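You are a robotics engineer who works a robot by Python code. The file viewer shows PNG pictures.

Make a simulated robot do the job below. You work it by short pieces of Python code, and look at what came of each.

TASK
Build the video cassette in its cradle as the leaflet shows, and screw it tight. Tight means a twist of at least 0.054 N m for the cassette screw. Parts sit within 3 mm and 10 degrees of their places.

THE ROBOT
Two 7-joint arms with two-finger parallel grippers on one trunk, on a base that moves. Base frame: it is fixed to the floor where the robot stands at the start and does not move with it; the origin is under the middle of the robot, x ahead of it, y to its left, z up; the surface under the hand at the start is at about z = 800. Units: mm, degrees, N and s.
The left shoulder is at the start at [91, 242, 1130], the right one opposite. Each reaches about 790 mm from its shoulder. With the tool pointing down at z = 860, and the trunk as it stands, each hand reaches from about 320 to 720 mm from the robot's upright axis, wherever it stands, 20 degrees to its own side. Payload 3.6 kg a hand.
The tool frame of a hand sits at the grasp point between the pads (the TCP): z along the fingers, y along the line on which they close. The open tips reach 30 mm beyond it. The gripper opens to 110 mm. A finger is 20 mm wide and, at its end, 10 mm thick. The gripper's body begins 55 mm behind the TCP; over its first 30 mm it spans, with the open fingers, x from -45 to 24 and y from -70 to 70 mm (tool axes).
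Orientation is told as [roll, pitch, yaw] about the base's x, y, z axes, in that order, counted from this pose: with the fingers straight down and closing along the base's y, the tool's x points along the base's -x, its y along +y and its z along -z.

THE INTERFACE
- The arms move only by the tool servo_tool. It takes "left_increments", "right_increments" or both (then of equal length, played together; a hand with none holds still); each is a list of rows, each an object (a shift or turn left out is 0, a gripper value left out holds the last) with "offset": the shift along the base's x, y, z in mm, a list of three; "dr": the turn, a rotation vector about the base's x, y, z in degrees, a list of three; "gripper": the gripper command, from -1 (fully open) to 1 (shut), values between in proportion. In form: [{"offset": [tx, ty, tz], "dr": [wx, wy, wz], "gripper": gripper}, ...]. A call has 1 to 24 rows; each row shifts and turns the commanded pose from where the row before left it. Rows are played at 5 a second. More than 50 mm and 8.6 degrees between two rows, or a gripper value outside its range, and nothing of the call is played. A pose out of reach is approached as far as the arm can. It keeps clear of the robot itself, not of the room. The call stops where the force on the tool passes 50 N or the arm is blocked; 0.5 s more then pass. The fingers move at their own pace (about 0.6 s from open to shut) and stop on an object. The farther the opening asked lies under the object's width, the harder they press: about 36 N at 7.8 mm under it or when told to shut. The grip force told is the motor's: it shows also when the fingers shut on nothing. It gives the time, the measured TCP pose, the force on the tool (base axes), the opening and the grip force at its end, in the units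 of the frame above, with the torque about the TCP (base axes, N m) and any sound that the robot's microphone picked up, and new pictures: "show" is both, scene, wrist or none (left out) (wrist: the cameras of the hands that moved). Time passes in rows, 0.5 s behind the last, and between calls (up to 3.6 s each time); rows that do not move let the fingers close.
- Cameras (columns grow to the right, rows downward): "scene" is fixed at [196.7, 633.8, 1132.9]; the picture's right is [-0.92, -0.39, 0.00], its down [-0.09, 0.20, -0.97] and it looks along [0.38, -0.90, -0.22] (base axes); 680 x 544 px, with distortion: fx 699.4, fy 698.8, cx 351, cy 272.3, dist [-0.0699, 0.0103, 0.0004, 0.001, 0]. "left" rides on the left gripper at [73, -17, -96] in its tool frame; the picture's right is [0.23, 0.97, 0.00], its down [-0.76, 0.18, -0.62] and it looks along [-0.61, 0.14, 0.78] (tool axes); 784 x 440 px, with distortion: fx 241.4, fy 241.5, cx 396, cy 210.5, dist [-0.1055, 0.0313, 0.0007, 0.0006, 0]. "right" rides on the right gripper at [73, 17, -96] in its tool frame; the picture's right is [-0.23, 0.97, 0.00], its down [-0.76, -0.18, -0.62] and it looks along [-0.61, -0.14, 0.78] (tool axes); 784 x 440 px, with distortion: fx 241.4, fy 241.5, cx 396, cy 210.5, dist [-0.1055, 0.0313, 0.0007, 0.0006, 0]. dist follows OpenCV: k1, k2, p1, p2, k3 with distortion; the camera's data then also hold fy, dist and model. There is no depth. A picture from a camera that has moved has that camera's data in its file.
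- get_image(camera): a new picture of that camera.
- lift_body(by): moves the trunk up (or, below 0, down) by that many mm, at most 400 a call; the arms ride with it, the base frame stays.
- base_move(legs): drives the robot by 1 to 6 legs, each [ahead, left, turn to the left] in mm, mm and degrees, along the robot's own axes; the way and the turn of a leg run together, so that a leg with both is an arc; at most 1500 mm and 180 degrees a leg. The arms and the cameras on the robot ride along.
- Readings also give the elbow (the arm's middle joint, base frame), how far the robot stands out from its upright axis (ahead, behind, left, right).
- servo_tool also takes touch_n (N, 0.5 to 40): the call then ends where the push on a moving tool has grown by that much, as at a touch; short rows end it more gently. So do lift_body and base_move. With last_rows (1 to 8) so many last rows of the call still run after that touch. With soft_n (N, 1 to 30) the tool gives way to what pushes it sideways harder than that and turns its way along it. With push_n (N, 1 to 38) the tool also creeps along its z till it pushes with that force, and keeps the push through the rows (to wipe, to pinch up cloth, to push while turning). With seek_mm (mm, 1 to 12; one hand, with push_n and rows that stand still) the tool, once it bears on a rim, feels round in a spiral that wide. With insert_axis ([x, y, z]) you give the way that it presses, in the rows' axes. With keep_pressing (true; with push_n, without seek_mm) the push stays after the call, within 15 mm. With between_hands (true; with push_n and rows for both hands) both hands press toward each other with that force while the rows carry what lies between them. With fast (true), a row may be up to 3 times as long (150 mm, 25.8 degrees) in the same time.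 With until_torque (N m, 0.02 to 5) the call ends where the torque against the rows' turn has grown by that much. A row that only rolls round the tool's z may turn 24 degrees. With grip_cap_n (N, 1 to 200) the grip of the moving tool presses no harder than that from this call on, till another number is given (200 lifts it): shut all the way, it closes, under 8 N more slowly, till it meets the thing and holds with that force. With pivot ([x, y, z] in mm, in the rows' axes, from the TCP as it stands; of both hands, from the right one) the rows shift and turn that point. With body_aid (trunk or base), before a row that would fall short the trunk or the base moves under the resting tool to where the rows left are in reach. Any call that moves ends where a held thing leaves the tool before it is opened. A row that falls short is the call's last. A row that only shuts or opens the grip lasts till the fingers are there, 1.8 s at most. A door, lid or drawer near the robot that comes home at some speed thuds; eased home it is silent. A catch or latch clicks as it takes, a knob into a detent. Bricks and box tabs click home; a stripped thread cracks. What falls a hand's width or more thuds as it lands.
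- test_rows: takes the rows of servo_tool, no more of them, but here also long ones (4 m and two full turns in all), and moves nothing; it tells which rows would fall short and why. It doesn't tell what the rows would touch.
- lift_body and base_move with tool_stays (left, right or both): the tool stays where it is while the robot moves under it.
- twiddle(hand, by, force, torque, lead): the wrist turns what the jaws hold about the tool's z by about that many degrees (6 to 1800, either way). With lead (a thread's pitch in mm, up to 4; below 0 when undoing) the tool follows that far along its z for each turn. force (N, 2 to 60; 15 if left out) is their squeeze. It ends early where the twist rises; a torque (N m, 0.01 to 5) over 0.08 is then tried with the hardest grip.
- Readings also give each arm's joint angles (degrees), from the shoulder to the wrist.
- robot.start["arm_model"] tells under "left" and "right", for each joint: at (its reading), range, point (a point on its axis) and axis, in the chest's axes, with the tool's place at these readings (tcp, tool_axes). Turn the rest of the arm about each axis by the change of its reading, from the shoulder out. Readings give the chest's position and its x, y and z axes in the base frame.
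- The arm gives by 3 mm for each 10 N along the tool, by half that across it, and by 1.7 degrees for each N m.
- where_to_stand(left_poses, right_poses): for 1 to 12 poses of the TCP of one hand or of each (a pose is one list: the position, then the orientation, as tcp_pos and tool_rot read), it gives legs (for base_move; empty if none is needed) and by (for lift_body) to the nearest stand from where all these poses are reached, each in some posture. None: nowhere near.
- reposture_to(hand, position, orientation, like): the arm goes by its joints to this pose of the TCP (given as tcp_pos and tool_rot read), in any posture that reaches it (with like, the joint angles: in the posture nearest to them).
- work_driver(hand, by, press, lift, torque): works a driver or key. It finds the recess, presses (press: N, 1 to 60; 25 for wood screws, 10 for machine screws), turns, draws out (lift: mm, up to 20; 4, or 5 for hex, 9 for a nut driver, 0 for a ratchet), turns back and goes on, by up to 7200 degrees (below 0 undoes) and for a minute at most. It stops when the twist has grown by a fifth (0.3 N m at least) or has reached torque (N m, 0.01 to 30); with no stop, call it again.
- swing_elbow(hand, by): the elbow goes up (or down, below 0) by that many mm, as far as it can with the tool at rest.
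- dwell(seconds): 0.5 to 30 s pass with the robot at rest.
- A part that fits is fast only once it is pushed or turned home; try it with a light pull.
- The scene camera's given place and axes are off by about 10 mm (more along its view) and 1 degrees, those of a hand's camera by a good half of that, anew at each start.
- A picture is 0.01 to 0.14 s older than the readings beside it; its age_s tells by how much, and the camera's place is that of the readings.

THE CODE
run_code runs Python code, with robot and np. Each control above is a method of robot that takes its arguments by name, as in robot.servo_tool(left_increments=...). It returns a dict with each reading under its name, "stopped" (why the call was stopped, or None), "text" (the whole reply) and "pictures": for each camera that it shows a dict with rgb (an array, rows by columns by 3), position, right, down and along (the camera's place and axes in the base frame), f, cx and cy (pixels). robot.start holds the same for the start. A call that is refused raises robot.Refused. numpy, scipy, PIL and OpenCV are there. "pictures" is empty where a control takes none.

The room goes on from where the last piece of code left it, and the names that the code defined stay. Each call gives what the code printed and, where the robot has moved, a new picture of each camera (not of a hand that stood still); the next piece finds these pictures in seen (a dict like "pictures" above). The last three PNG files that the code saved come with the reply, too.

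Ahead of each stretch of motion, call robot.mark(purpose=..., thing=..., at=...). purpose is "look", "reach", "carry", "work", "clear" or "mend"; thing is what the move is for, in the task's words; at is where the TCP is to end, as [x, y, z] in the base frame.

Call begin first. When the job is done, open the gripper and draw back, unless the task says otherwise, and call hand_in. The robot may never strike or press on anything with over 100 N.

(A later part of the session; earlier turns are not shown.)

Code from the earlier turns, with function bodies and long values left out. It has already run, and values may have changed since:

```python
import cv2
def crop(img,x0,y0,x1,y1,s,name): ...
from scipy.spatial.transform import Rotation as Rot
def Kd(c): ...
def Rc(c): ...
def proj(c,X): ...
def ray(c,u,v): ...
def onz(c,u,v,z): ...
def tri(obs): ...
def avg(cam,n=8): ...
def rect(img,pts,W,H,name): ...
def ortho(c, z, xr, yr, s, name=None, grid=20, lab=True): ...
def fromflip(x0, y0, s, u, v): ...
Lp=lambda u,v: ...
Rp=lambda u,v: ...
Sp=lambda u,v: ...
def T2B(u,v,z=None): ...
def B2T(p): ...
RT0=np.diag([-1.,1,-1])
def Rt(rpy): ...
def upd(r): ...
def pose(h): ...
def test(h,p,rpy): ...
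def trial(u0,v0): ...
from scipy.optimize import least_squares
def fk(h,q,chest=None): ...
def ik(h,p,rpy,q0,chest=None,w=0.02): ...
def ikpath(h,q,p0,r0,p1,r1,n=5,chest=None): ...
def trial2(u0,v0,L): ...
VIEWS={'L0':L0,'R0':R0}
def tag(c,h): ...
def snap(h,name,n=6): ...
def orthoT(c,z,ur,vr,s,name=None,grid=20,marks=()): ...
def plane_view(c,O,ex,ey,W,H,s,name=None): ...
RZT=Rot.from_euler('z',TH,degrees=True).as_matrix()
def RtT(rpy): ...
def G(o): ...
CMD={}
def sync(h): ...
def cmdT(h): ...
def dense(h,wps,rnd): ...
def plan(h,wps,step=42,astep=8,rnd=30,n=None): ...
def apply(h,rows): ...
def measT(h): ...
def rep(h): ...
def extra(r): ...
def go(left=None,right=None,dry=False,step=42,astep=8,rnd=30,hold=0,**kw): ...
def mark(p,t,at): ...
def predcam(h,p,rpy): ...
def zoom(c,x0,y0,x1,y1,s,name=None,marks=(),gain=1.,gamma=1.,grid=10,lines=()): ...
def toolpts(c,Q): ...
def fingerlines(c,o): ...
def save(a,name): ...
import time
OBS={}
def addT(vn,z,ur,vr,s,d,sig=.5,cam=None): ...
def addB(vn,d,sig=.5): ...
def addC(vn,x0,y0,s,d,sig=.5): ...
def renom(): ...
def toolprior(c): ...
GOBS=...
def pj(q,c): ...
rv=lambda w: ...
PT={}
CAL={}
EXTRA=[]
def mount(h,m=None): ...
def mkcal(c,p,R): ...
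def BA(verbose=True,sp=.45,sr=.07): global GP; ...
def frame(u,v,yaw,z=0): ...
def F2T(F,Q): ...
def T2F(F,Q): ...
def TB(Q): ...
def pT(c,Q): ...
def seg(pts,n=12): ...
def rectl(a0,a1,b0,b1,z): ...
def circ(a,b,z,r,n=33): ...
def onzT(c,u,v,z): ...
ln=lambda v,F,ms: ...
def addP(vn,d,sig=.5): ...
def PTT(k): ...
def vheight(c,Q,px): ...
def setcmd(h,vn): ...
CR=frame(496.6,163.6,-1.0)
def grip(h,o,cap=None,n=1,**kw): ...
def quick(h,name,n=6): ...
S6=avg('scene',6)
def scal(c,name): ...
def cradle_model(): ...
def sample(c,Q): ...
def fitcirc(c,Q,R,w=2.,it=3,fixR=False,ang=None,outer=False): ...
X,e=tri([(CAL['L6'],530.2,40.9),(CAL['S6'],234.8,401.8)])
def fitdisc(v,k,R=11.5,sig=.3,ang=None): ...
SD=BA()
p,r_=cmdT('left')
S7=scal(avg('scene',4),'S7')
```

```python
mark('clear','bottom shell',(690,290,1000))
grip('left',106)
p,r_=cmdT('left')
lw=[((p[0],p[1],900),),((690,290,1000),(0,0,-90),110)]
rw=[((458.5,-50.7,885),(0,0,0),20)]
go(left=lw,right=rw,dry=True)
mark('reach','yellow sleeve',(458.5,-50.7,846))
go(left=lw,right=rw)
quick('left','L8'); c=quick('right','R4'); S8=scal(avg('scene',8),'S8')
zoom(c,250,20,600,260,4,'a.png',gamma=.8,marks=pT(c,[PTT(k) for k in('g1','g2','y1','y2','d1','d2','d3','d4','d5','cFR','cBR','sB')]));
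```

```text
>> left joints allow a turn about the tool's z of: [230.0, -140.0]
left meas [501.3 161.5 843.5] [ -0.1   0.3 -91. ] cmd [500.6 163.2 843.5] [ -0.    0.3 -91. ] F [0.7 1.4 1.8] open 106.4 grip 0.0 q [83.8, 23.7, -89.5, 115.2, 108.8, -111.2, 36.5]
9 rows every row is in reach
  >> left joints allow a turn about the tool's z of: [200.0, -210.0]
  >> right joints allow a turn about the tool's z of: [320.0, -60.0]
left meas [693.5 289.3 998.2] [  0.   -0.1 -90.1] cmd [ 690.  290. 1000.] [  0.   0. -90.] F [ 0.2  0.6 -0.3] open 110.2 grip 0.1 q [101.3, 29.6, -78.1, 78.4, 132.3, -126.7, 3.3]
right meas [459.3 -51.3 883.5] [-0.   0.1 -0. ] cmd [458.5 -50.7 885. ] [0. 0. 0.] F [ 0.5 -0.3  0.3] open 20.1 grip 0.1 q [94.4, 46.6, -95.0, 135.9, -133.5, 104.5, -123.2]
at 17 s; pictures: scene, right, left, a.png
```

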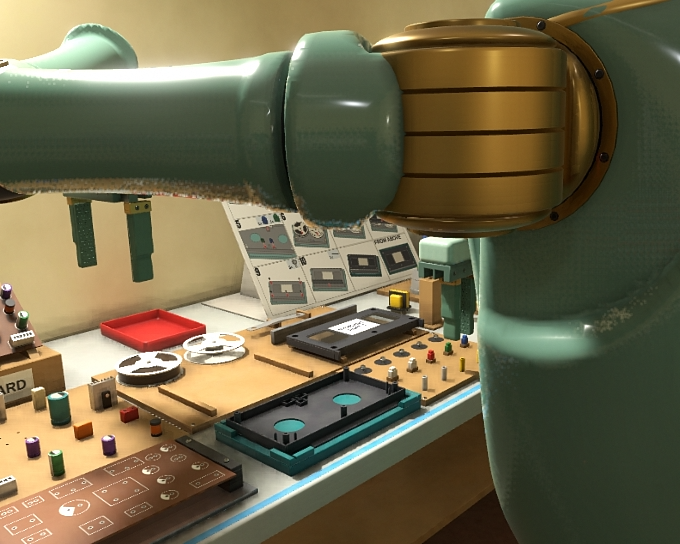

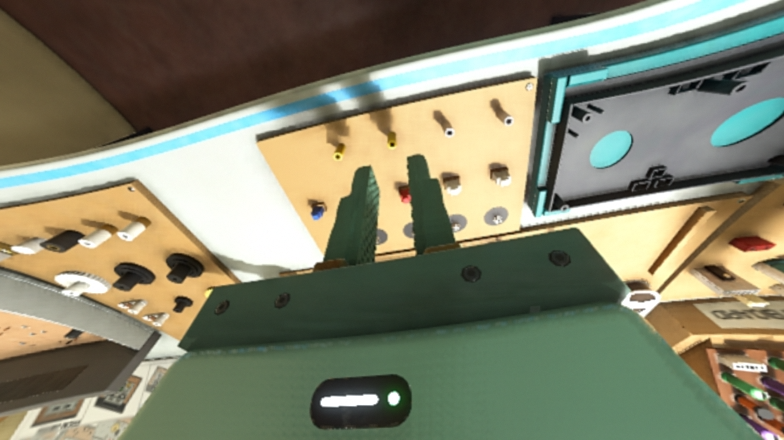

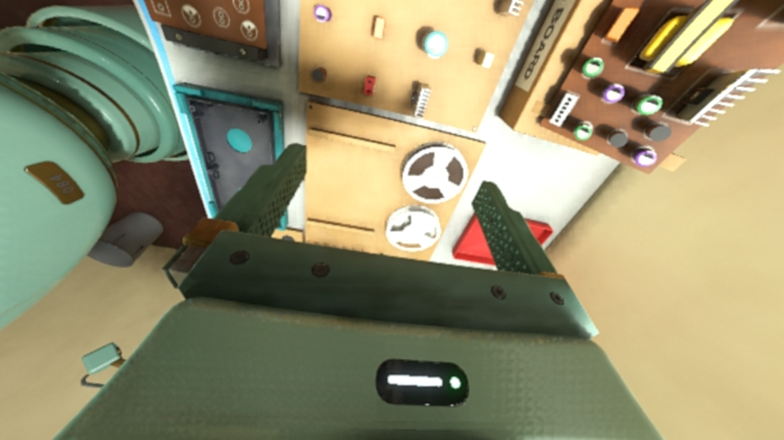

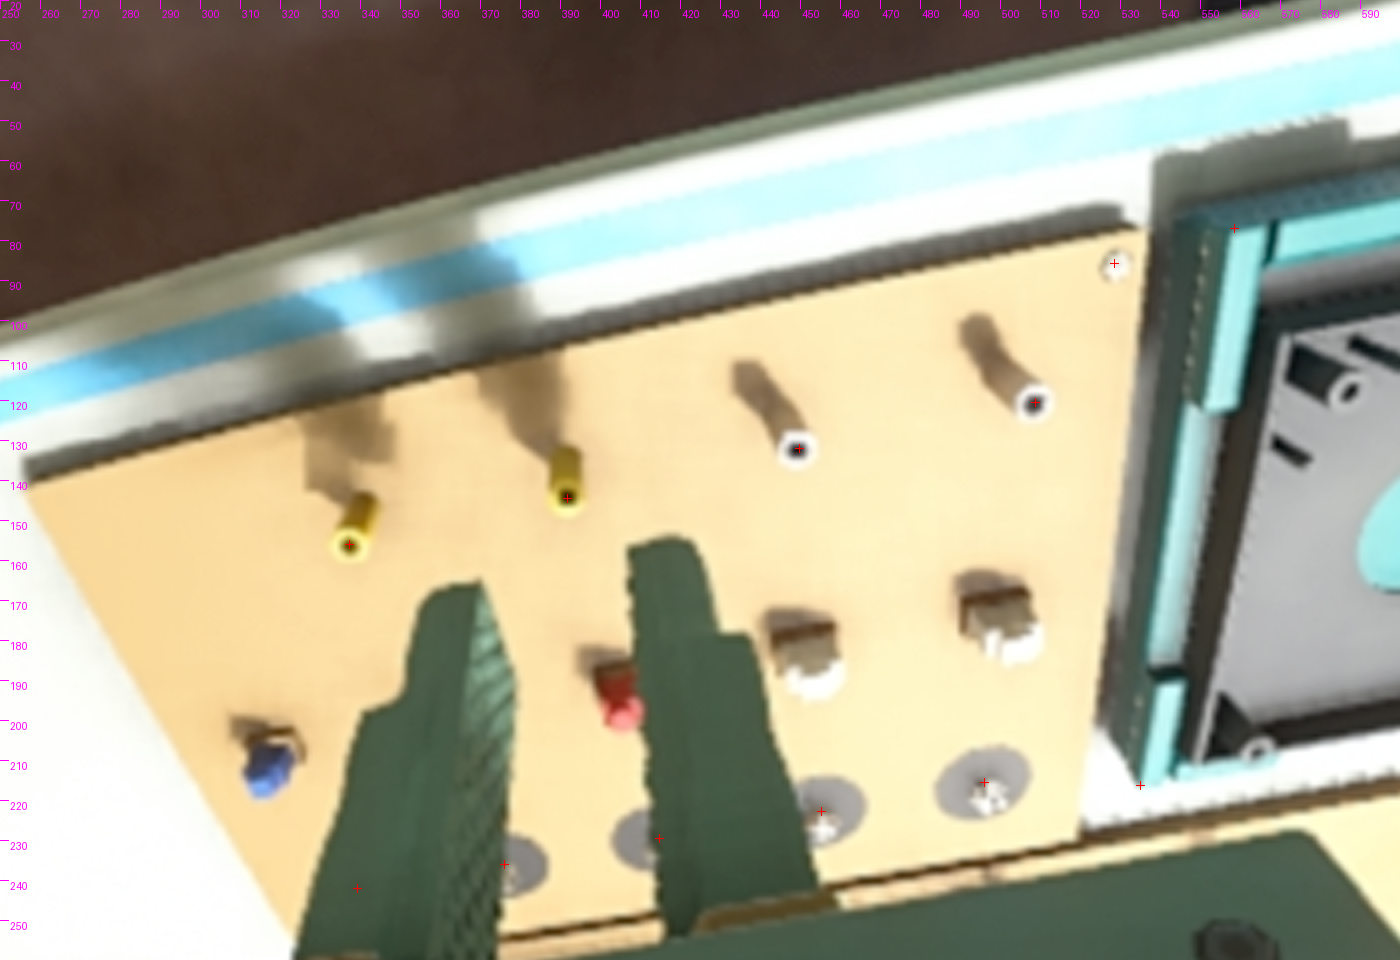

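```python
def blob(c,Q,r=2.4,it=4,sign=1):
    Q=np.array(Q,float); g=np.linspace(-r,r,41); A,B=np.meshgrid(g,g,indexing='ij'); m=A*A+B*B<=r*r
    for i in range(it):
        o,ok=sample(c,np.stack([Q[0]+A,Q[1]+B,np.full(A.shape,Q[2])],-1)); I=sign*o.mean(2)
        lo=I[m].min(); hi=np.percentile(I[m],70); w=np.clip((lo+.6*(hi-lo))-I,0,None)*m
        Q[0]+=(w*A).sum()/w.sum(); Q[1]+=(w*B).sum()/w.sum()
    return Q
def addblob(v,k,Q=None,sig=.3,r=2.4,vv=None):
    Q0=PTT(k) if Q is None else np.array(Q,float); Q=blob(CAL[v],Q0,r); OBS[(vv or v,k)]=tuple(pT(CAL[v],Q)[0])+(sig,); return k,(Q-Q0)[:2].round(2).tolist()
def addcirc(v,k,R,Q=None,sig=.3,w=1.8,vv=None,ang=None):
    Q0=PTT(k) if Q is None else np.array(Q,float); Q,R,e,fr=fitcirc(CAL[v],Q0,R,w,ang=ang); OBS[(vv or v,k)]=tuple(pT(CAL[v],Q)[0])+(sig,); return k,(Q-Q0)[:2].round(2).tolist(),float(round(R,2)),float(round(e,2)),float(round(fr,2))
print([addblob('R4',k) for k in('g1','g2','y1','y2')],[addblob('R3',k) for k in('y1','y2')],addcirc('R4','d1',11.5))
addP('R4',dict(sB=(528.8,86.3),cFR=(558.2,77.2),cBR=(535.2,216.6)),.6)
GOBS+=[('right','f',(1,-10.05),370.2,165),('right','f',(-1,-10.05),379.2,192.5),('right','f',(1,10.05),406.7,157)]
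SH=frame(501.5,163.4,-1.0)
HLq=F2T(SH,[0,45,812.3]); HRq=F2T(SH,[0,-45,812.3])
print(addcirc('R4','HR',16.2,HRq),addcirc('S8','HR',16.2,HRq,vv='S0'),addcirc('S8','HL',16.2,HLq,vv='S0'),addcirc('L8','HL',16.2,HLq),addcirc('L7','HL',16.2,HLq),addcirc('L7','HR',16.2,HRq))
save(np.vstack([orthoT(CAL['R4'],812,(440,560),(50,270),6,None,10),orthoT(CAL['L8'],812,(440,560),(50,270),6,None,10)]),'a.png')
zoom(CAL['S8'],215,362,415,462,7.5,'b.png',gamma=.6);
zoom(CAL['L7'],540,0,660,60,8,'c.png',gamma=1.5,marks=pT(CAL['L7'],[PTT('sA'),PTT('cBL')]));
```

```text
[('g1', [0.21, -0.32]), ('g2', [0.08, -0.48]), ('y1', [-0.52, 0.02]), ('y2', [0.18, -0.13])] [('y1', [-0.16, 0.03]), ('y2', [-0.07, 0.07])] ('d1', [0.39, -0.38], 11.68, 0.21, 0.98)
('HR', [-0.19, -1.65], 16.41, 0.23, 0.93) ('HR', [-1.43, 1.59], 16.47, 0.26, 0.92) ('HL', [-1.44, 1.61], 16.22, 0.38, 0.95) ('HL', [1.98, 1.56], 16.12, 0.23, 0.9) ('HL', [1.34, -0.19], 16.0, 0.1, 1.0) ('HR', [1.28, 0.99], 15.73, 0.19, 1.0)
at 17 s; pictures: a.png, b.png, c.png
```

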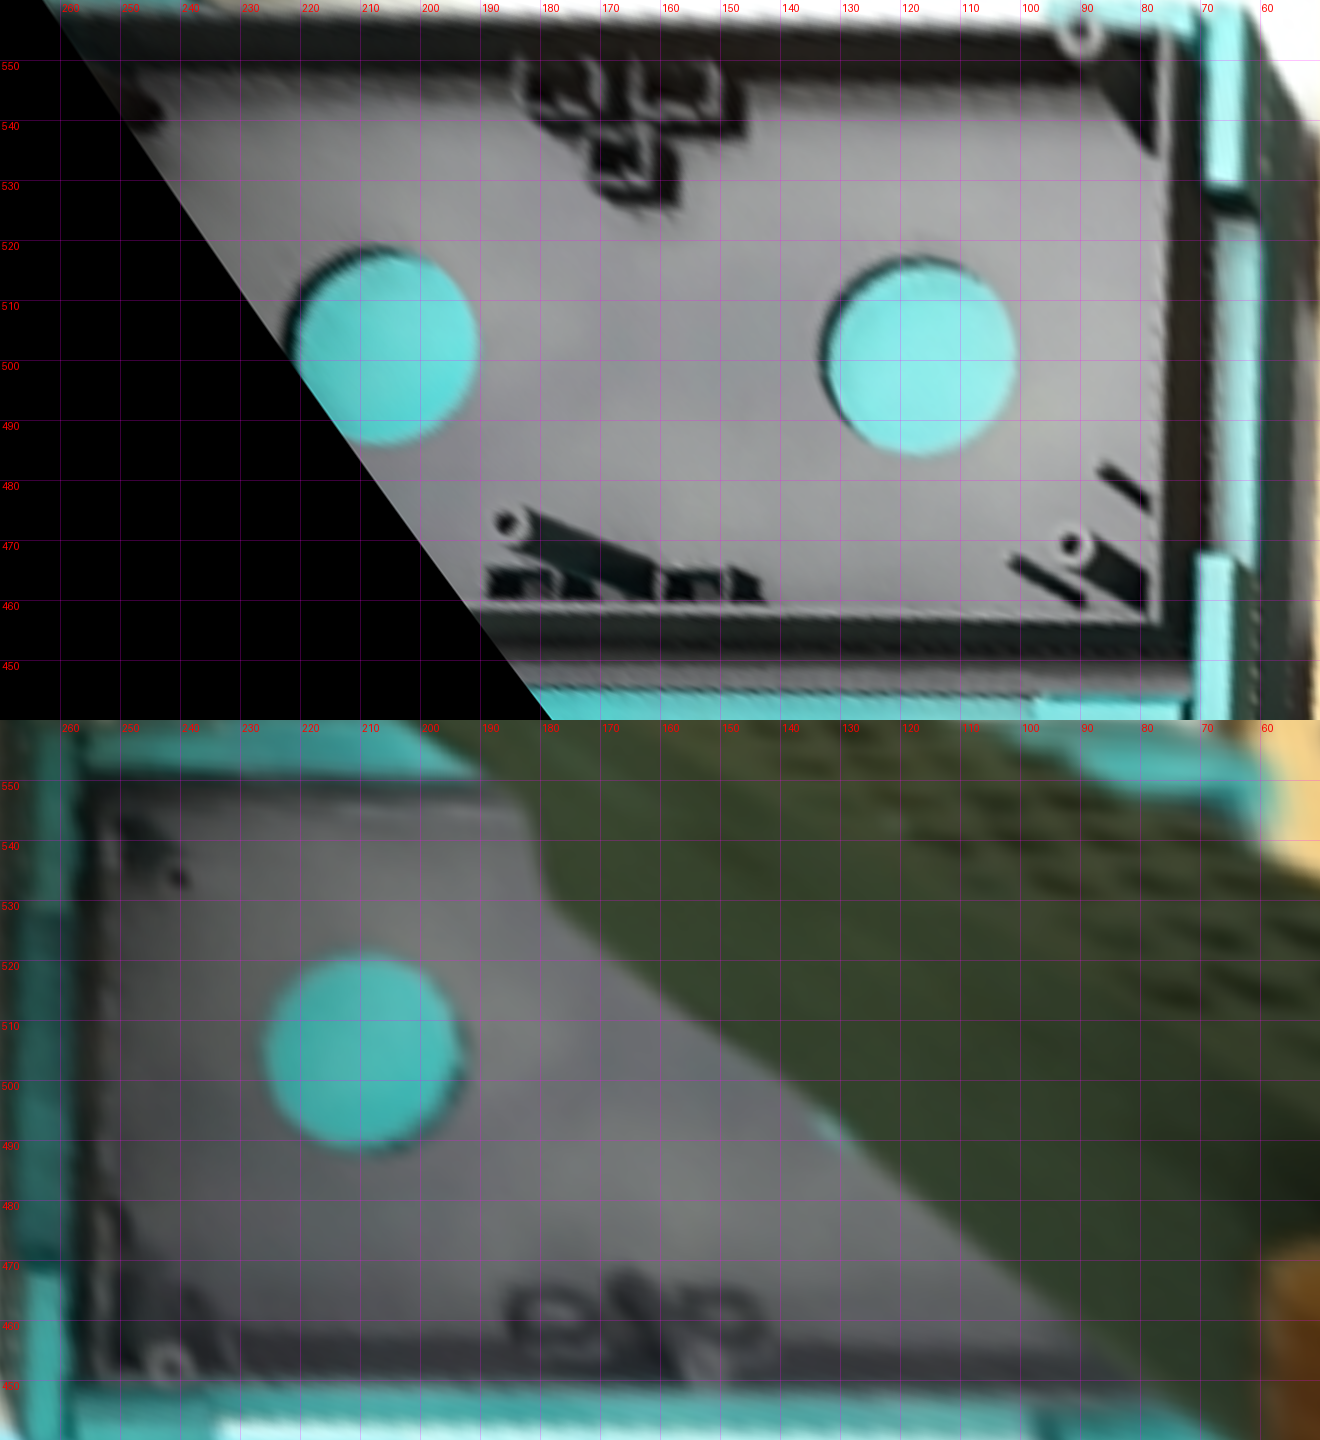

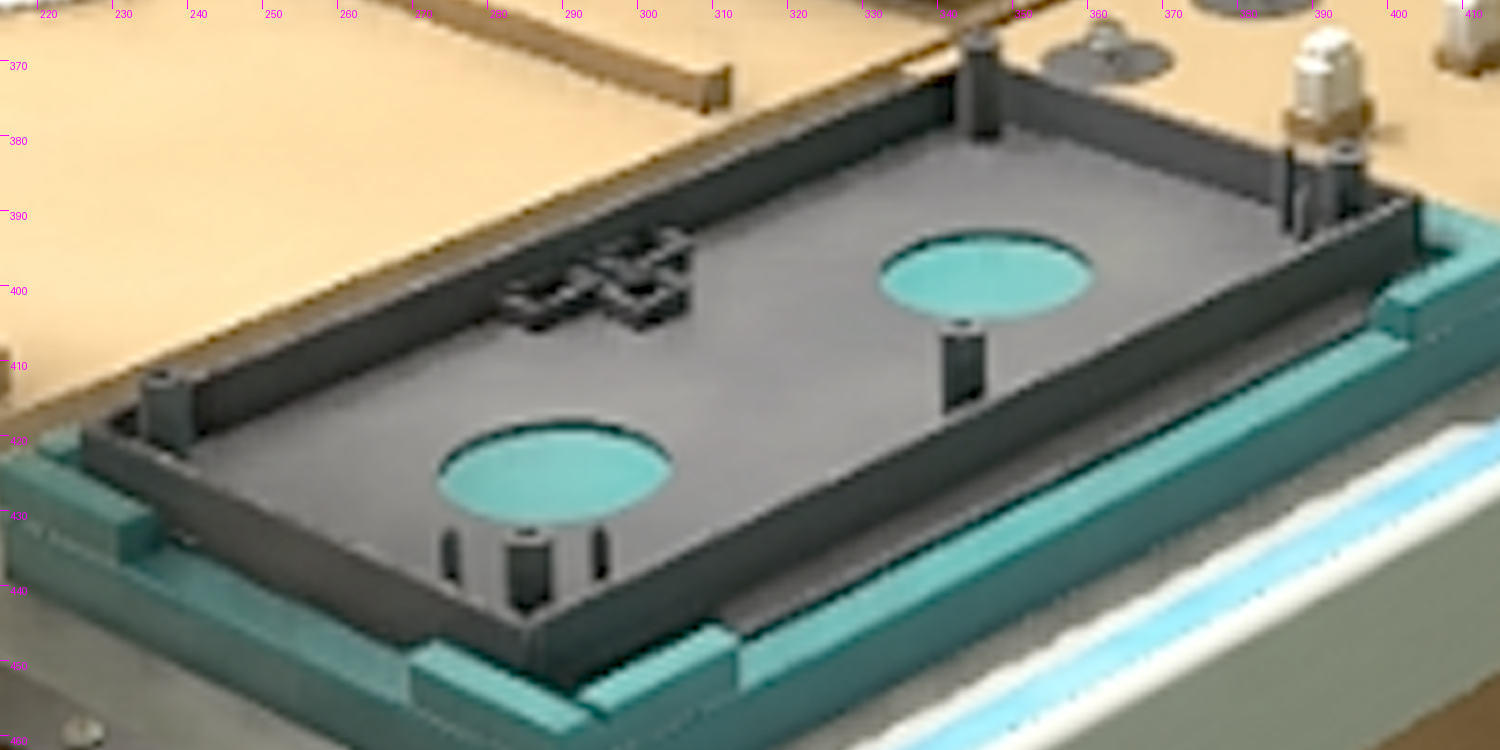

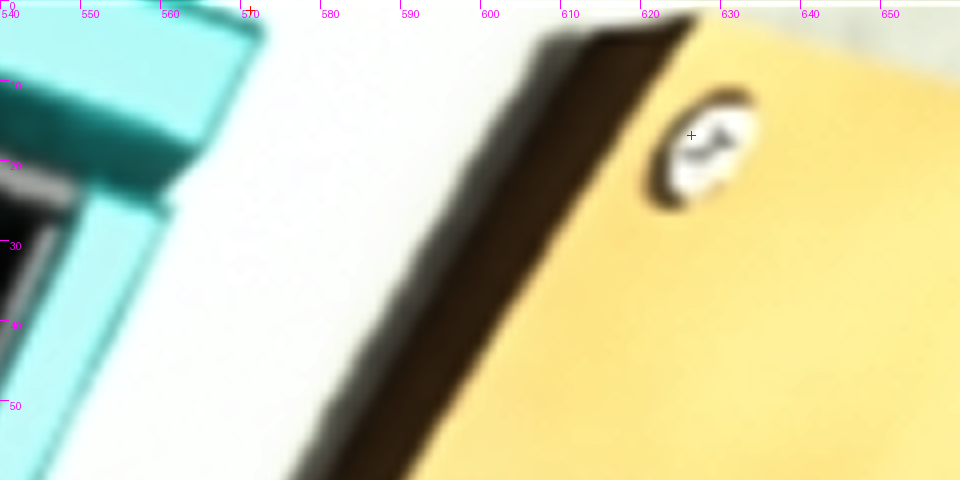

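```python
addT('R4',812,(440,560),(50,270),6,dict(BFR=(1072,544),BC=(507,523),BBR=(1079,32),PYR=(1101,467),PGR=(1011,559)),cam=CAL['R4'])
addT('L8',812,(440,560),(50,270),6,dict(BBL=(179,159),BFL=(171,648)),cam=CAL['L8'])
addP('S0',dict(BBL=(236.7,412.3),BFL=(285.3,433.1),BC=(343.3,405.3),BFR=(394.3,382),BBR=(345.5,367.1)))
addP('S0',dict(PYL=(275,432.4),PGL=(295,432.3),PYR=(386.7,381.5),PGR=(388.7,386.9),pYL=(187.4,390.8),pGL=(204.8,390.4)),.6)
addP('L7',dict(BBL=(530.2,40.9),BC=(330.8,178.7),PGL=(338.3,22.8),cBL=(573,4),sA=(628.3,18.4)))
addP('L3',dict(pYL=(404.3,7.5),pGL=(374.5,27.3))); addP('L4',dict(pGL=(336.5,23.3)))
def loc(g,k,a='HL',b='HR'):
    A,B=g(a),g(b); o=(A+B)/2; d=(A-B)[:2]; d/=np.linalg.norm(d); q=g(k)-o
    return np.array([q[0]*d[1]-q[1]*d[0],q[0]*d[0]+q[1]*d[1],q[2]])
MI=np.array([1,-1,1])
def shellcon(g):
    r=[]
    for n,o in(('BBL','bBL'),('BFL','bFL'),('BC','bC'),('BFR','bFR'),('BBR','bBR'),('PGL','pGL'),('HL','hL')): r+=list((loc(g,n)-loc(g,o,'hL','hR'))/.1)
    for a,b in(('BBL','BBR'),('BFL','BFR'),('PGL','PGR'),('HL','HR'),('BC','BC')): r+=list((loc(g,a)-MI*loc(g,b))/.1)
    r+=list((loc(g,'pYL','hL','hR')-MI*loc(g,'PYR'))/.1)
    r+=[(g('BBL')[2]-g('BFL')[2])/.1,(g('BC')[2]-g('BFL')[2])/.1,(g('pYL')[2]-g('pGL')[2])/.3]
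    r+=[(g('d%d'%i)[2]-g('d1')[2])/.05 for i in range(2,6)]+[(g(k)[2]-g('cFL')[2])/.1 for k in('cFR','cBL','cBR')]+[(g(k)[2]-g('g1')[2])/.1 for k in('g2','y1','y2')]
    return np.array(r)
EXTRA[:]=[shellcon]
t=time.time(); SD=BA(); print(time.time()-t)
def shellframe():
    A,B=PTT('HL'),PTT('HR'); o=(A+B)/2; return frame(o[0],o[1],-np.degrees(np.arctan2(A[0]-B[0],A[1]-B[1])))
SH=shellframe(); print(SH)
for k in('HL','BBL','BFL','BC','PGL','PYR','PGR'): print(k,T2F(SH,PTT(k)).round(2),SD[k].round(2))
for k in('g1','g2','y1','y2','d1','d5','cFL'): print(k,PTT(k).round(2))
```

```text
L0 [ 0.   -0.03  0.   -0.    0.   -0.01] rms 0.19 []
L1 [-0.32 -0.1   0.11  0.01  0.06 -0.01] rms 0.23 []
L2 [-0.22  0.55  0.24  0.05  0.01 -0.07] rms 0.32 [('cFR', [-1.5, 0.5])]
L3 [ 0.27  0.04  0.29 -0.01 -0.01  0.04] rms 0.24 []
L4 [ 0.06 -0.09 -0.3   0.01 -0.04 -0.03] rms 0.31 []
L6 [ 0.04 -0.7  -0.31 -0.02  0.01 -0.03] rms 0.23 []
L7 [-0.61  0.4  -0.26 -0.03  0.02  0.02] rms 0.27 []
L8 [-0.11 -0.12  0.16 -0.01  0.02  0.01] rms 0.13 []
R0 [-0.15 -0.05 -0.02 -0.    0.02 -0.  ] rms 0.2 []
R1 [ 0.62  0.03  0.1  -0.01 -0.08  0.  ] rms 0.23 []
R3 [ 0.24 -0.06 -0.11 -0.02 -0.02 -0.03] rms 0.16 []
R4 [ 0.16  0.11  0.09 -0.01  0.02  0.01] rms 0.14 []
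S0 [ 7.51  5.99  4.46  0.4   0.35 -1.35] rms 0.3 [('labBR', [1.4, 0.5])]
cost 68.4 L [ 3.55  0.37 -4.79  0.27  0.31 -0.69] [0.42 0.28 1.1  0.07 0.06 0.05] 
R [ 0.06  2.32 -0.67  0.46 -0.03 -0.85] [0.42 0.22 1.09 0.08 0.07 0.05] 
GP [ 23.17 -62.74  25.16  45.75   9.79   0.76  30.24   0.21  -0.19]
grip [[0.0, -0.0], [0.1, 0.3], [-0.2, -0.1], [0.0, 0.0], [0.0, 0.1], [-0.2, -0.0], [0.1, -0.1], [0.1, -0.1], [-0.5, -0.2], [-0.6, -0.4], [-0.0, 0.2], [0.7, -0.4], [-0.9, -1.1], [0.6, -0.1], [-0.4, -0.0], [0.5, 0.0], [0.6, 1.5], [0.0, 0.9], [0.5, 0.1], [-0.2, 0.2], [0.2, 0.1], [0.4, -1.0], [-0.5, -0.1]]
9.259752750396729
(array([502.14466061, 163.16245344,   0.        ]), np.float64(-1.010139417766628))
HL [ -0.    45.06 811.27] [0.29 0.37 1.14]
BBL [ 37.69  84.44 829.03] [0.33 0.4  1.13]
BFL [-39.25  84.37 829.03] [0.38 0.43 1.13]
BC [-37.86  -0.   829.06] [0.3  0.35 1.13]
PGL [-40.38  72.87 825.79] [0.34 0.41 1.16]
PYR [-25.88 -86.32 825.71] [0.38 0.38 1.16]
PGR [-40.38 -72.88 825.8 ] [0.33 0.37 1.16]
g1 [454.97  29.35 822.66]
g2 [454.22 -10.71 822.66]
y1 [453.35 -50.67 822.66]
y2 [452.59 -90.78 822.66]
d1 [554.45  27.44 805.92]
d5 [ 551.39 -132.43  805.92]
cFL [439.11 266.24 816.51]
at 17 s; pictures: none, as the robot has not moved
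```

```python
BODY={'right':[(215,284),(578,225),(632,288),(632,305),(790,440),(110,440),(176,345)],'left':[(218,228),(562,272),(600,332),(600,345),(680,440),(45,440),(178,300),(160,268),(190,222)]}
def ptool(c,Q):
    t,Rm=mount(c['hand']); return pj((np.atleast_2d(np.array(Q,float))-t)@Rm.T,c)
def occl(c,extra_boxes=()):
    m=np.zeros(c['rgb'].shape[:2],np.uint8); cv2.fillPoly(m,[np.int32(BODY[c['hand']])],1); o=c['open']/2
    bx=[((-10.5,10.5),(s*(o-.3),s*(o+w)),zz) for s in(-1,1) for w,zz in((10.5,(10,31)),(18,(-50,14)))]+list(extra_boxes)
    for b in bx:
        Q=[[x,y,z] for x in b[0] for y in b[1] for z in b[2]]
        cv2.fillPoly(m,[cv2.convexHull(np.int32(np.round(ptool(c,Q))))],1)
    return m
def vis(c,m,Q):
    q=(TB(np.atleast_2d(Q))-c['position'])@Rc(c).T
    uv=pT(c,Q); ok=(uv[:,0]>2)&(uv[:,0]<781)&(uv[:,1]>2)&(uv[:,1]<437)&(q[:,2]>1)&((q[:,0]**2+q[:,1]**2)<6*q[:,2]**2)
    i=np.int32(np.round(np.where(ok[:,None],uv,0))); return ok&(m[i[:,1],i[:,0]]==0)
FE={k:('blob',2.3) for k in('g1','g2','y1','y2')}
FE.update({k:('blob',2.6) for k in('BBL','BBR','BFL','BFR','BC')}); FE.update({'d%d'%i:('circ',11.45) for i in range(1,6)}); FE.update(HL=('circ',16.25),HR=('circ',16.25))
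def solvepose(c,ob,sp=.55,sr=.08):
    p,R=toolprior(c); t,Rm=mount(c['hand']); X=np.array([TB(o[0]) for o in ob]); uv=np.array([o[1] for o in ob]); sg=np.array([o[2] for o in ob])[:,None]
    def f(d,raw=False):
        R_=rv(d[3:])@R; e=pj((X-(p+d[:3]+R_@t))@(Rm@R_.T).T,c)-uv
        if raw: return e
        e=e/sg; n=np.linalg.norm(e,axis=1,keepdims=True)+1e-9
        return np.r_[d/np.array([sp]*3+[sr]*3),(e*np.sqrt(4*np.log1p(n*n/4))/n).ravel()]
    s=least_squares(f,np.zeros(6)); d=s.x
    return mkcal(c,p+d[:3],rv(d[3:])@R),d,f(d,True),np.sqrt(np.diag(np.linalg.inv(s.jac.T@s.jac)))
def locate(h,name,skip=(),boxes=(),n=6,new=True,manual=None,maxd=260):
    if new: quick(h,name,n)
    c=CAL[name]; ob=[]; ks=[]
    for it in range(3):
        m=occl(c,boxes); ob=[]; ks=[]
        for k,(kind,R) in FE.items():
            if k in skip: continue
            Q0=PTT(k)
            if np.linalg.norm(PT[k]-c['position'])>maxd: continue
            if kind=='blob':
                if not vis(c,m,circ(*Q0,R+1,9)).all(): continue
                Q=blob(c,Q0,R); sg=.35
            else:
                ang=np.arange(0,360,6.); ok=np.ones(60,bool)
                for rr in(R-2,R+2): ok&=vis(c,m,circ(*Q0,rr,61)[:60])
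                if ok.mean()<.5: continue
                Q,R_,e,fr=fitcirc(c,Q0,R,2. if it==0 else 1.3,ang=ang[ok],fixR=ok.mean()<.85); sg=.3 if ok.mean()>.85 else .5
                if e>.45 or fr<.6: continue
            if not np.all(np.isfinite(Q)) or np.linalg.norm(Q-Q0)>3: continue
            ob.append((Q0,pT(c,Q)[0],sg)); ks.append(k)
        for k,uv in (manual or {}).items(): ob.append((PTT(k),np.array(uv),.5)); ks.append(k)
        if not ob: print('no features'); break
        c,d,e,sd=solvepose(VIEWS[name],ob)
    CAL[name]=c
    if ob:
        for k,o,ee in zip(ks,ob,e):
            if np.linalg.norm(ee)<1.5: OBS[(name,k)]=(o[1][0],o[1][1],o[2])
        print(name,'pose',B2T(c['P']).round(2),Rot.from_matrix(RZT.T@c['R']@RT0).as_euler('xyz',degrees=True).round(2),'vs reading',B2T(d[:3]).round(2),'sd',sd[:3].round(2),'vs cmd',B2T(c['P']-CMD[h][0]).round(2))
        print('   ',{k:ee.round(1).tolist() for k,ee in zip(ks,e)})
    setcmd(h,name); return c
def intool(c,Q): return (TB(Q)-c['P'])@c['R']
def fromtool(c,q): return B2T(c['P']+np.array(q,float)@c['R'].T)
def tcp_for(Q,q,rpy): return np.array(Q,float)-B2T(RtT(rpy)@np.array(q,float))
setcmd('right','R4')
tg=tcp_for(PTT('y1'),[5,0,25.2],(0,0,0)); print(tg)
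go(right=[(tg,(0,0,0),16)],step=18)
c=locate('right','R5'); print('y1 in tool',intool(c,PTT('y1')).round(2))
def fl(c):
    o=c['open']; L=[]
    for sg in(-1,1):
        L.append(ptool(c,seg([[10,sg*o/2,0],[10,sg*o/2,30],[-10,sg*o/2,30],[-10,sg*o/2,0]],4))); L.append(ptool(c,seg([[10,sg*o/2,30],[10,sg*(o/2+10),30],[10,sg*(o/2+10),15]],4)))
    return [(l,(255,255,0,110)) for l in L]
zoom(c,310,110,470,230,8,'a.png',gamma=.8,marks=pT(c,[PTT(k) for k in('g1','g2','y1','y2')]),lines=fl(c));
```

```text
[458.34631176 -50.67367405 847.85945738]
  >> right joints allow a turn about the tool's z of: [310.0, -80.0]
right meas [457.4 -48.9 849.7] [-0.   0.2 -0. ] cmd [458.3 -50.7 847.9] [ 0.  0. -0.] F [-0.8 -0.3 -0.4] open 15.9 grip 0.1 q [90.2, 45.6, -98.2, 134.1, -138.2, 101.1, -121.5]
R5 pose [458.17 -50.   848.76] [0.09 0.22 0.1 ] vs reading [ 0.81 -0.49 -0.34] sd [0.15 0.11 0.21] vs cmd [-0.18  0.68  0.9 ]
    {'g1': [-0.1, -0.2], 'g2': [0.0, 0.0], 'y1': [-0.2, 0.1], 'y2': [0.4, -0.2], 'BFR': [-0.4, 0.1], 'HR': [0.4, 0.4]}
y1 in tool [ 4.72 -0.71 26.11]
at 18 s; pictures: scene, right, a.png
```

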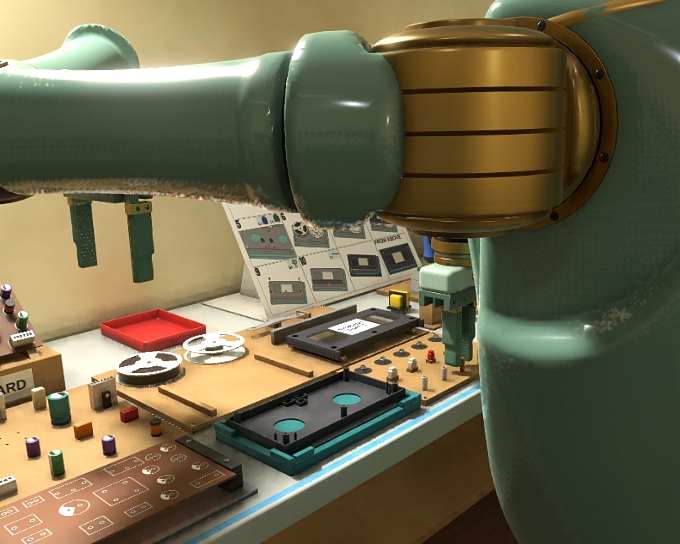

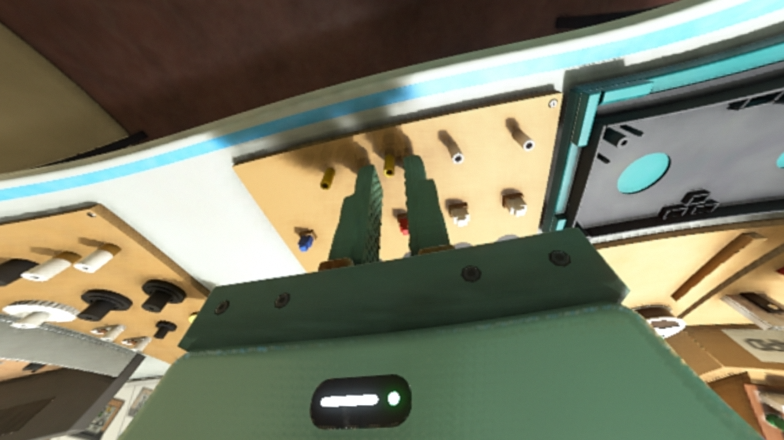

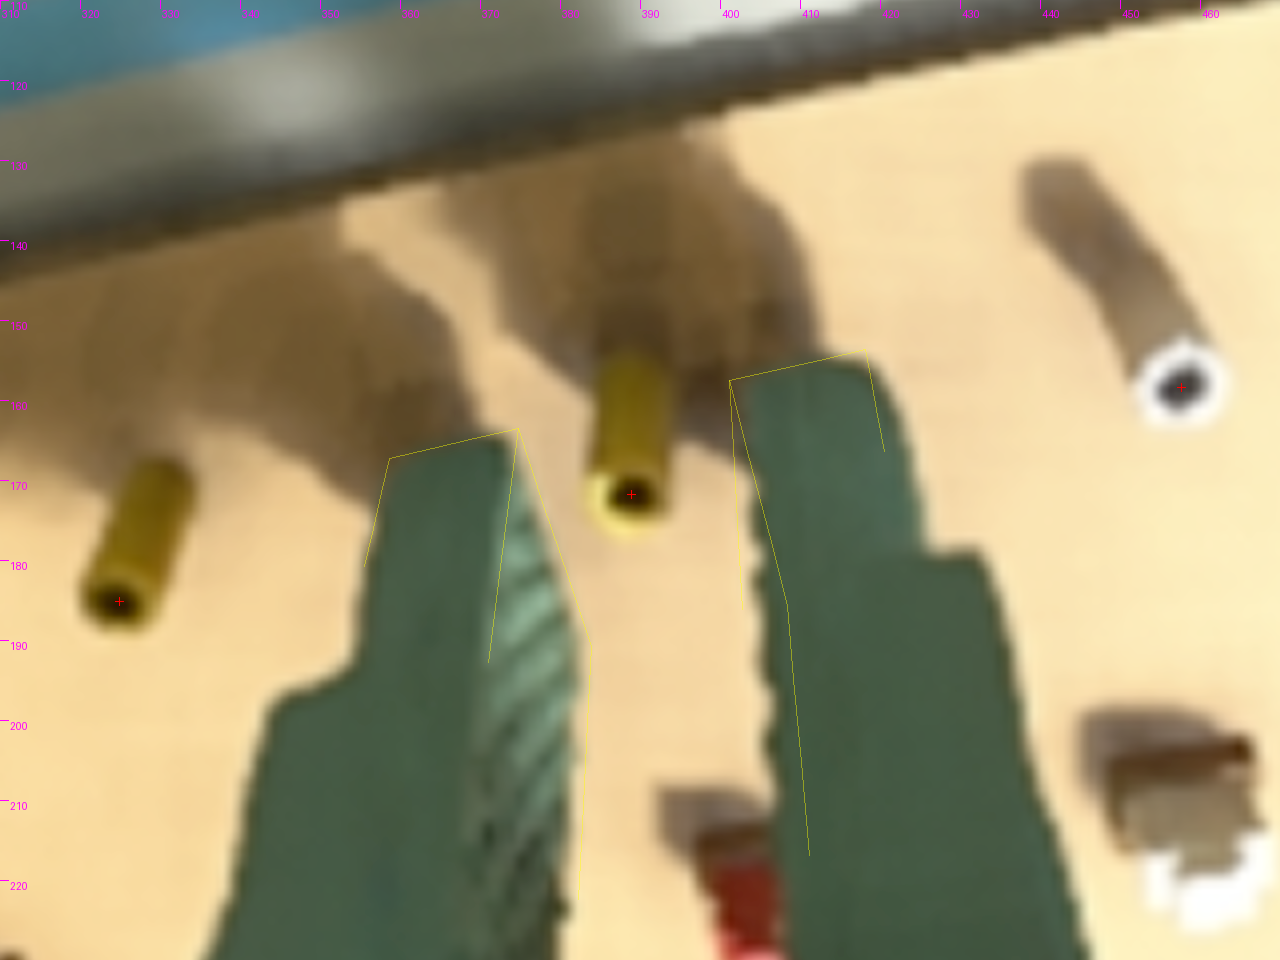

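```python
def nudge_close(h,d,cap,o=0):
    rows=[{'offset':[float(x) for x in TB(d)]},{'gripper':G(o)}]
    r=upd(robot.servo_tool(**{h+'_increments':rows},grip_cap_n=cap)); apply(h,rows); extra(r); rep(h); return r
nudge_close('right',[0.2,-0.7,-1.0],12)
c=locate('right','R6',skip=('y1',)); print('y1 in tool',intool(c,PTT('y1')).round(2))
zoom(c,340,130,440,210,12,'a.png',gamma=.6,marks=pT(c,[PTT(k) for k in('g1','g2','y1','y2')]),lines=fl(c));
```

```text
>> right joints allow a turn about the tool's z of: [310.0, -80.0]
right meas [457.5 -50.6 849.1] [ 0.   0.4 -0.2] cmd [458.4 -50.7 847.8] [0.1 0.2 0.1] F [-0.2  0.2  1.8] open 5.7 grip 12.3 q [90.2, 46.0, -98.1, 134.2, -138.0, 101.0, -121.4]
R6 pose [457.91 -51.18 848.97] [ 0.08  0.43 -0.17] vs reading [-0.1  -0.47 -0.43] sd [0.16 0.12 0.21] vs cmd [-0.45 -0.49  1.21]
    {'g1': [0.1, 0.0], 'g2': [-0.2, 0.0], 'y2': [0.0, -0.3], 'BFR': [-0.0, 0.2], 'HR': [-0.0, -0.1]}
y1 in tool [ 4.37  0.46 26.34]
at 20 s; pictures: scene, right, a.png
```

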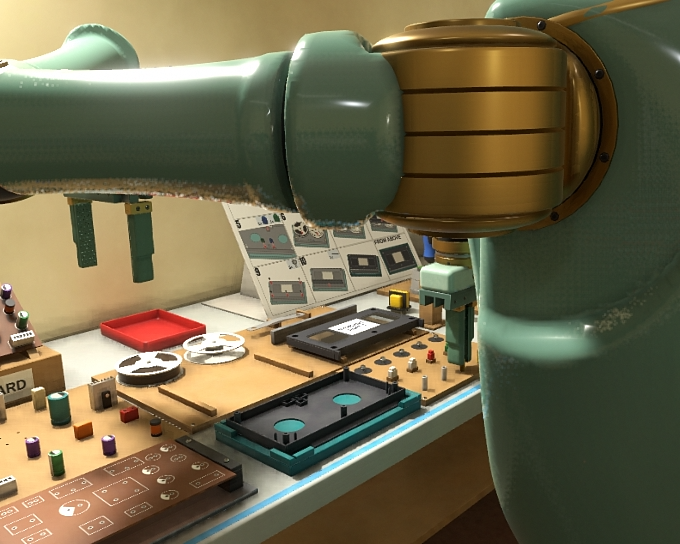

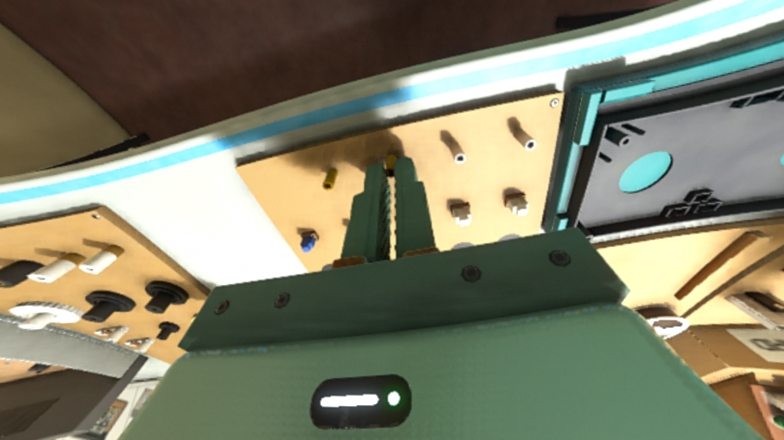

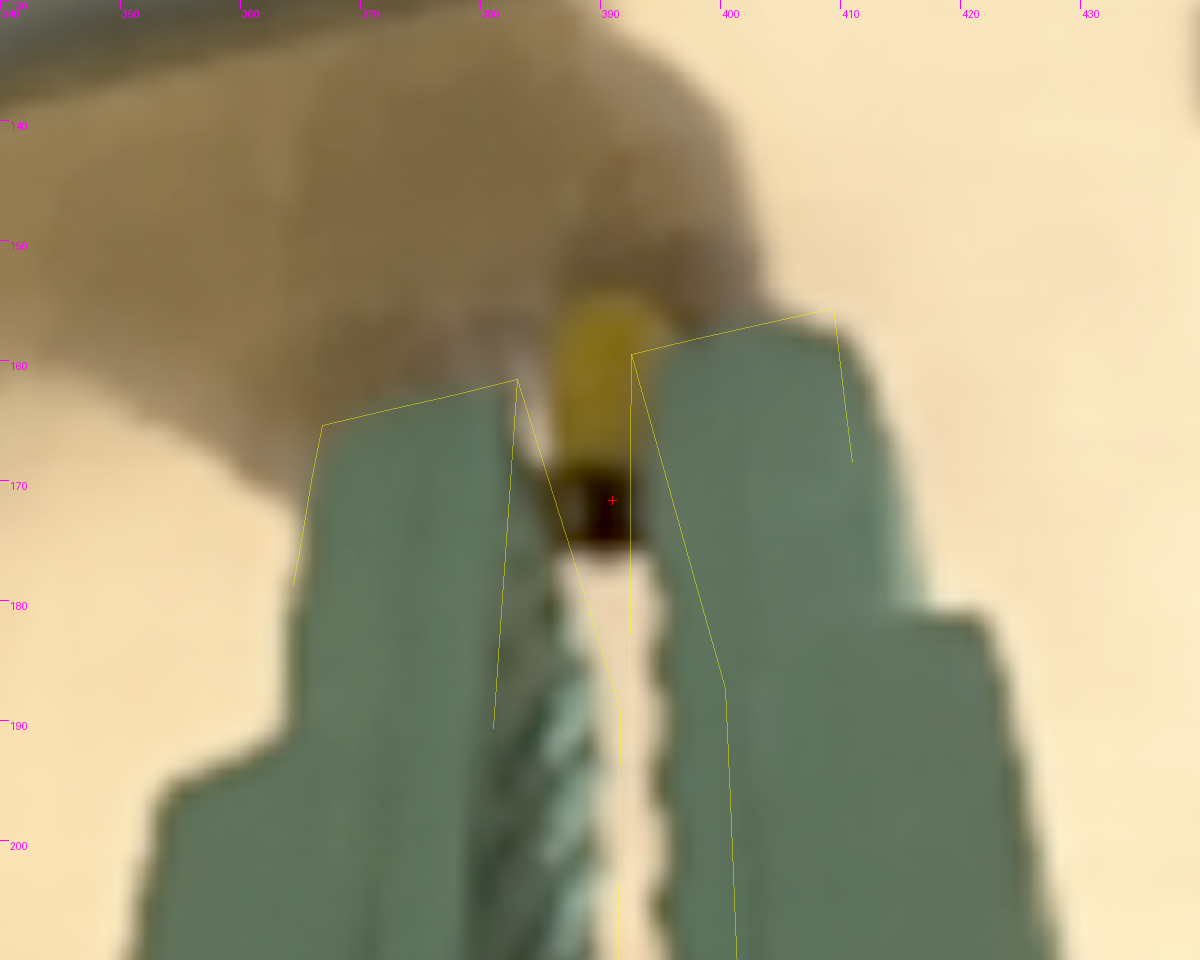

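```python
FE.pop('y1')
PIN={'YL':(-25.88,86.32,825.75),'YR':(-25.88,-86.32,825.75),'GL':(-40.38,72.88,825.75),'GR':(-40.38,-72.88,825.75)}
qb=np.array([4.4,0.15,43.0])
def sleevebox(q): return [((q[0]-3.5,q[0]+3.5),(-3.5,3.5),(q[2]-17,q[2]+.5))]
p,r_=cmdT('right'); Q=F2T(SH,PIN['YL']); tg=tcp_for(Q+[0,0,2.5],qb,(0,0,0)); print(tg)
mark('carry','yellow sleeve',tg-[0,0,16])
go(right=[((p[0],p[1],868),)],step=10)
wp=[((p[0],p[1],895),(0,0,0)),((tg[0],tg[1],895),),(tg,)]
go(right=wp,dry=True); go(right=wp,step=40,rnd=22)
c=locate('right','R7',boxes=sleevebox(qb)); print('pin in tool',intool(c,Q).round(2))
def tcirc(c,q,r): return ptool(c,circ(q[0],q[1],q[2],r))
zoom(c,340,110,440,190,12,'a.png',gamma=.6,marks=pT(c,[Q,Q-[0,0,14.5],PTT('BFL'),F2T(SH,PIN['GL'])]),lines=[tcirc(c,qb,3),tcirc(c,qb-[0,0,16.7],3)])
S=scal(avg('scene',6),'S9'); zoom(S,245,390,325,455,14,'b.png',gamma=.6,marks=pT(S,[Q,fromtool(c,qb)]));
```

```text
[482.19044769 249.775286   871.25      ]
  >> right joints allow a turn about the tool's z of: [320.0, -70.0]
right meas [458.7 -49.9 867.2] [ 0.2  0.3 -0.2] cmd [457.9 -51.2 868. ] [ 0.1  0.4 -0.2] F [ 1.   1.2 -0.1] open 5.9 grip 12.2 q [92.5, 46.2, -96.6, 135.3, -135.6, 102.8, -121.8]
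10 rows every row is in reach
  >> right joints allow a turn about the tool's z of: [300.0, -60.0]
right meas [480.7 250.3 870.6] [ 0.1 -0.5  0.2] cmd [482.2 249.8 871.2] [-0.  0.  0.] F [0.3 1.  0.3] open 5.9 grip 12.2 q [91.9, -12.0, -93.4, 85.6, -133.6, 106.5, -115.9]
R7 pose [481.63 250.21 870.46] [ 0.15 -0.45  0.31] vs reading [ 0.44 -0.05 -0.42] sd [0.17 0.22 0.32] vs cmd [-0.56  0.43 -0.79]
    {'BFL': [-0.1, -0.1], 'BFR': [0.5, -0.1], 'BC': [0.2, -0.2], 'HL': [-0.4, 0.4], 'HR': [-0.4, 0.4]}
pin in tool [ 4.19 -0.37 44.68]
at 23 s; pictures: scene, right, a.png, b.png
```

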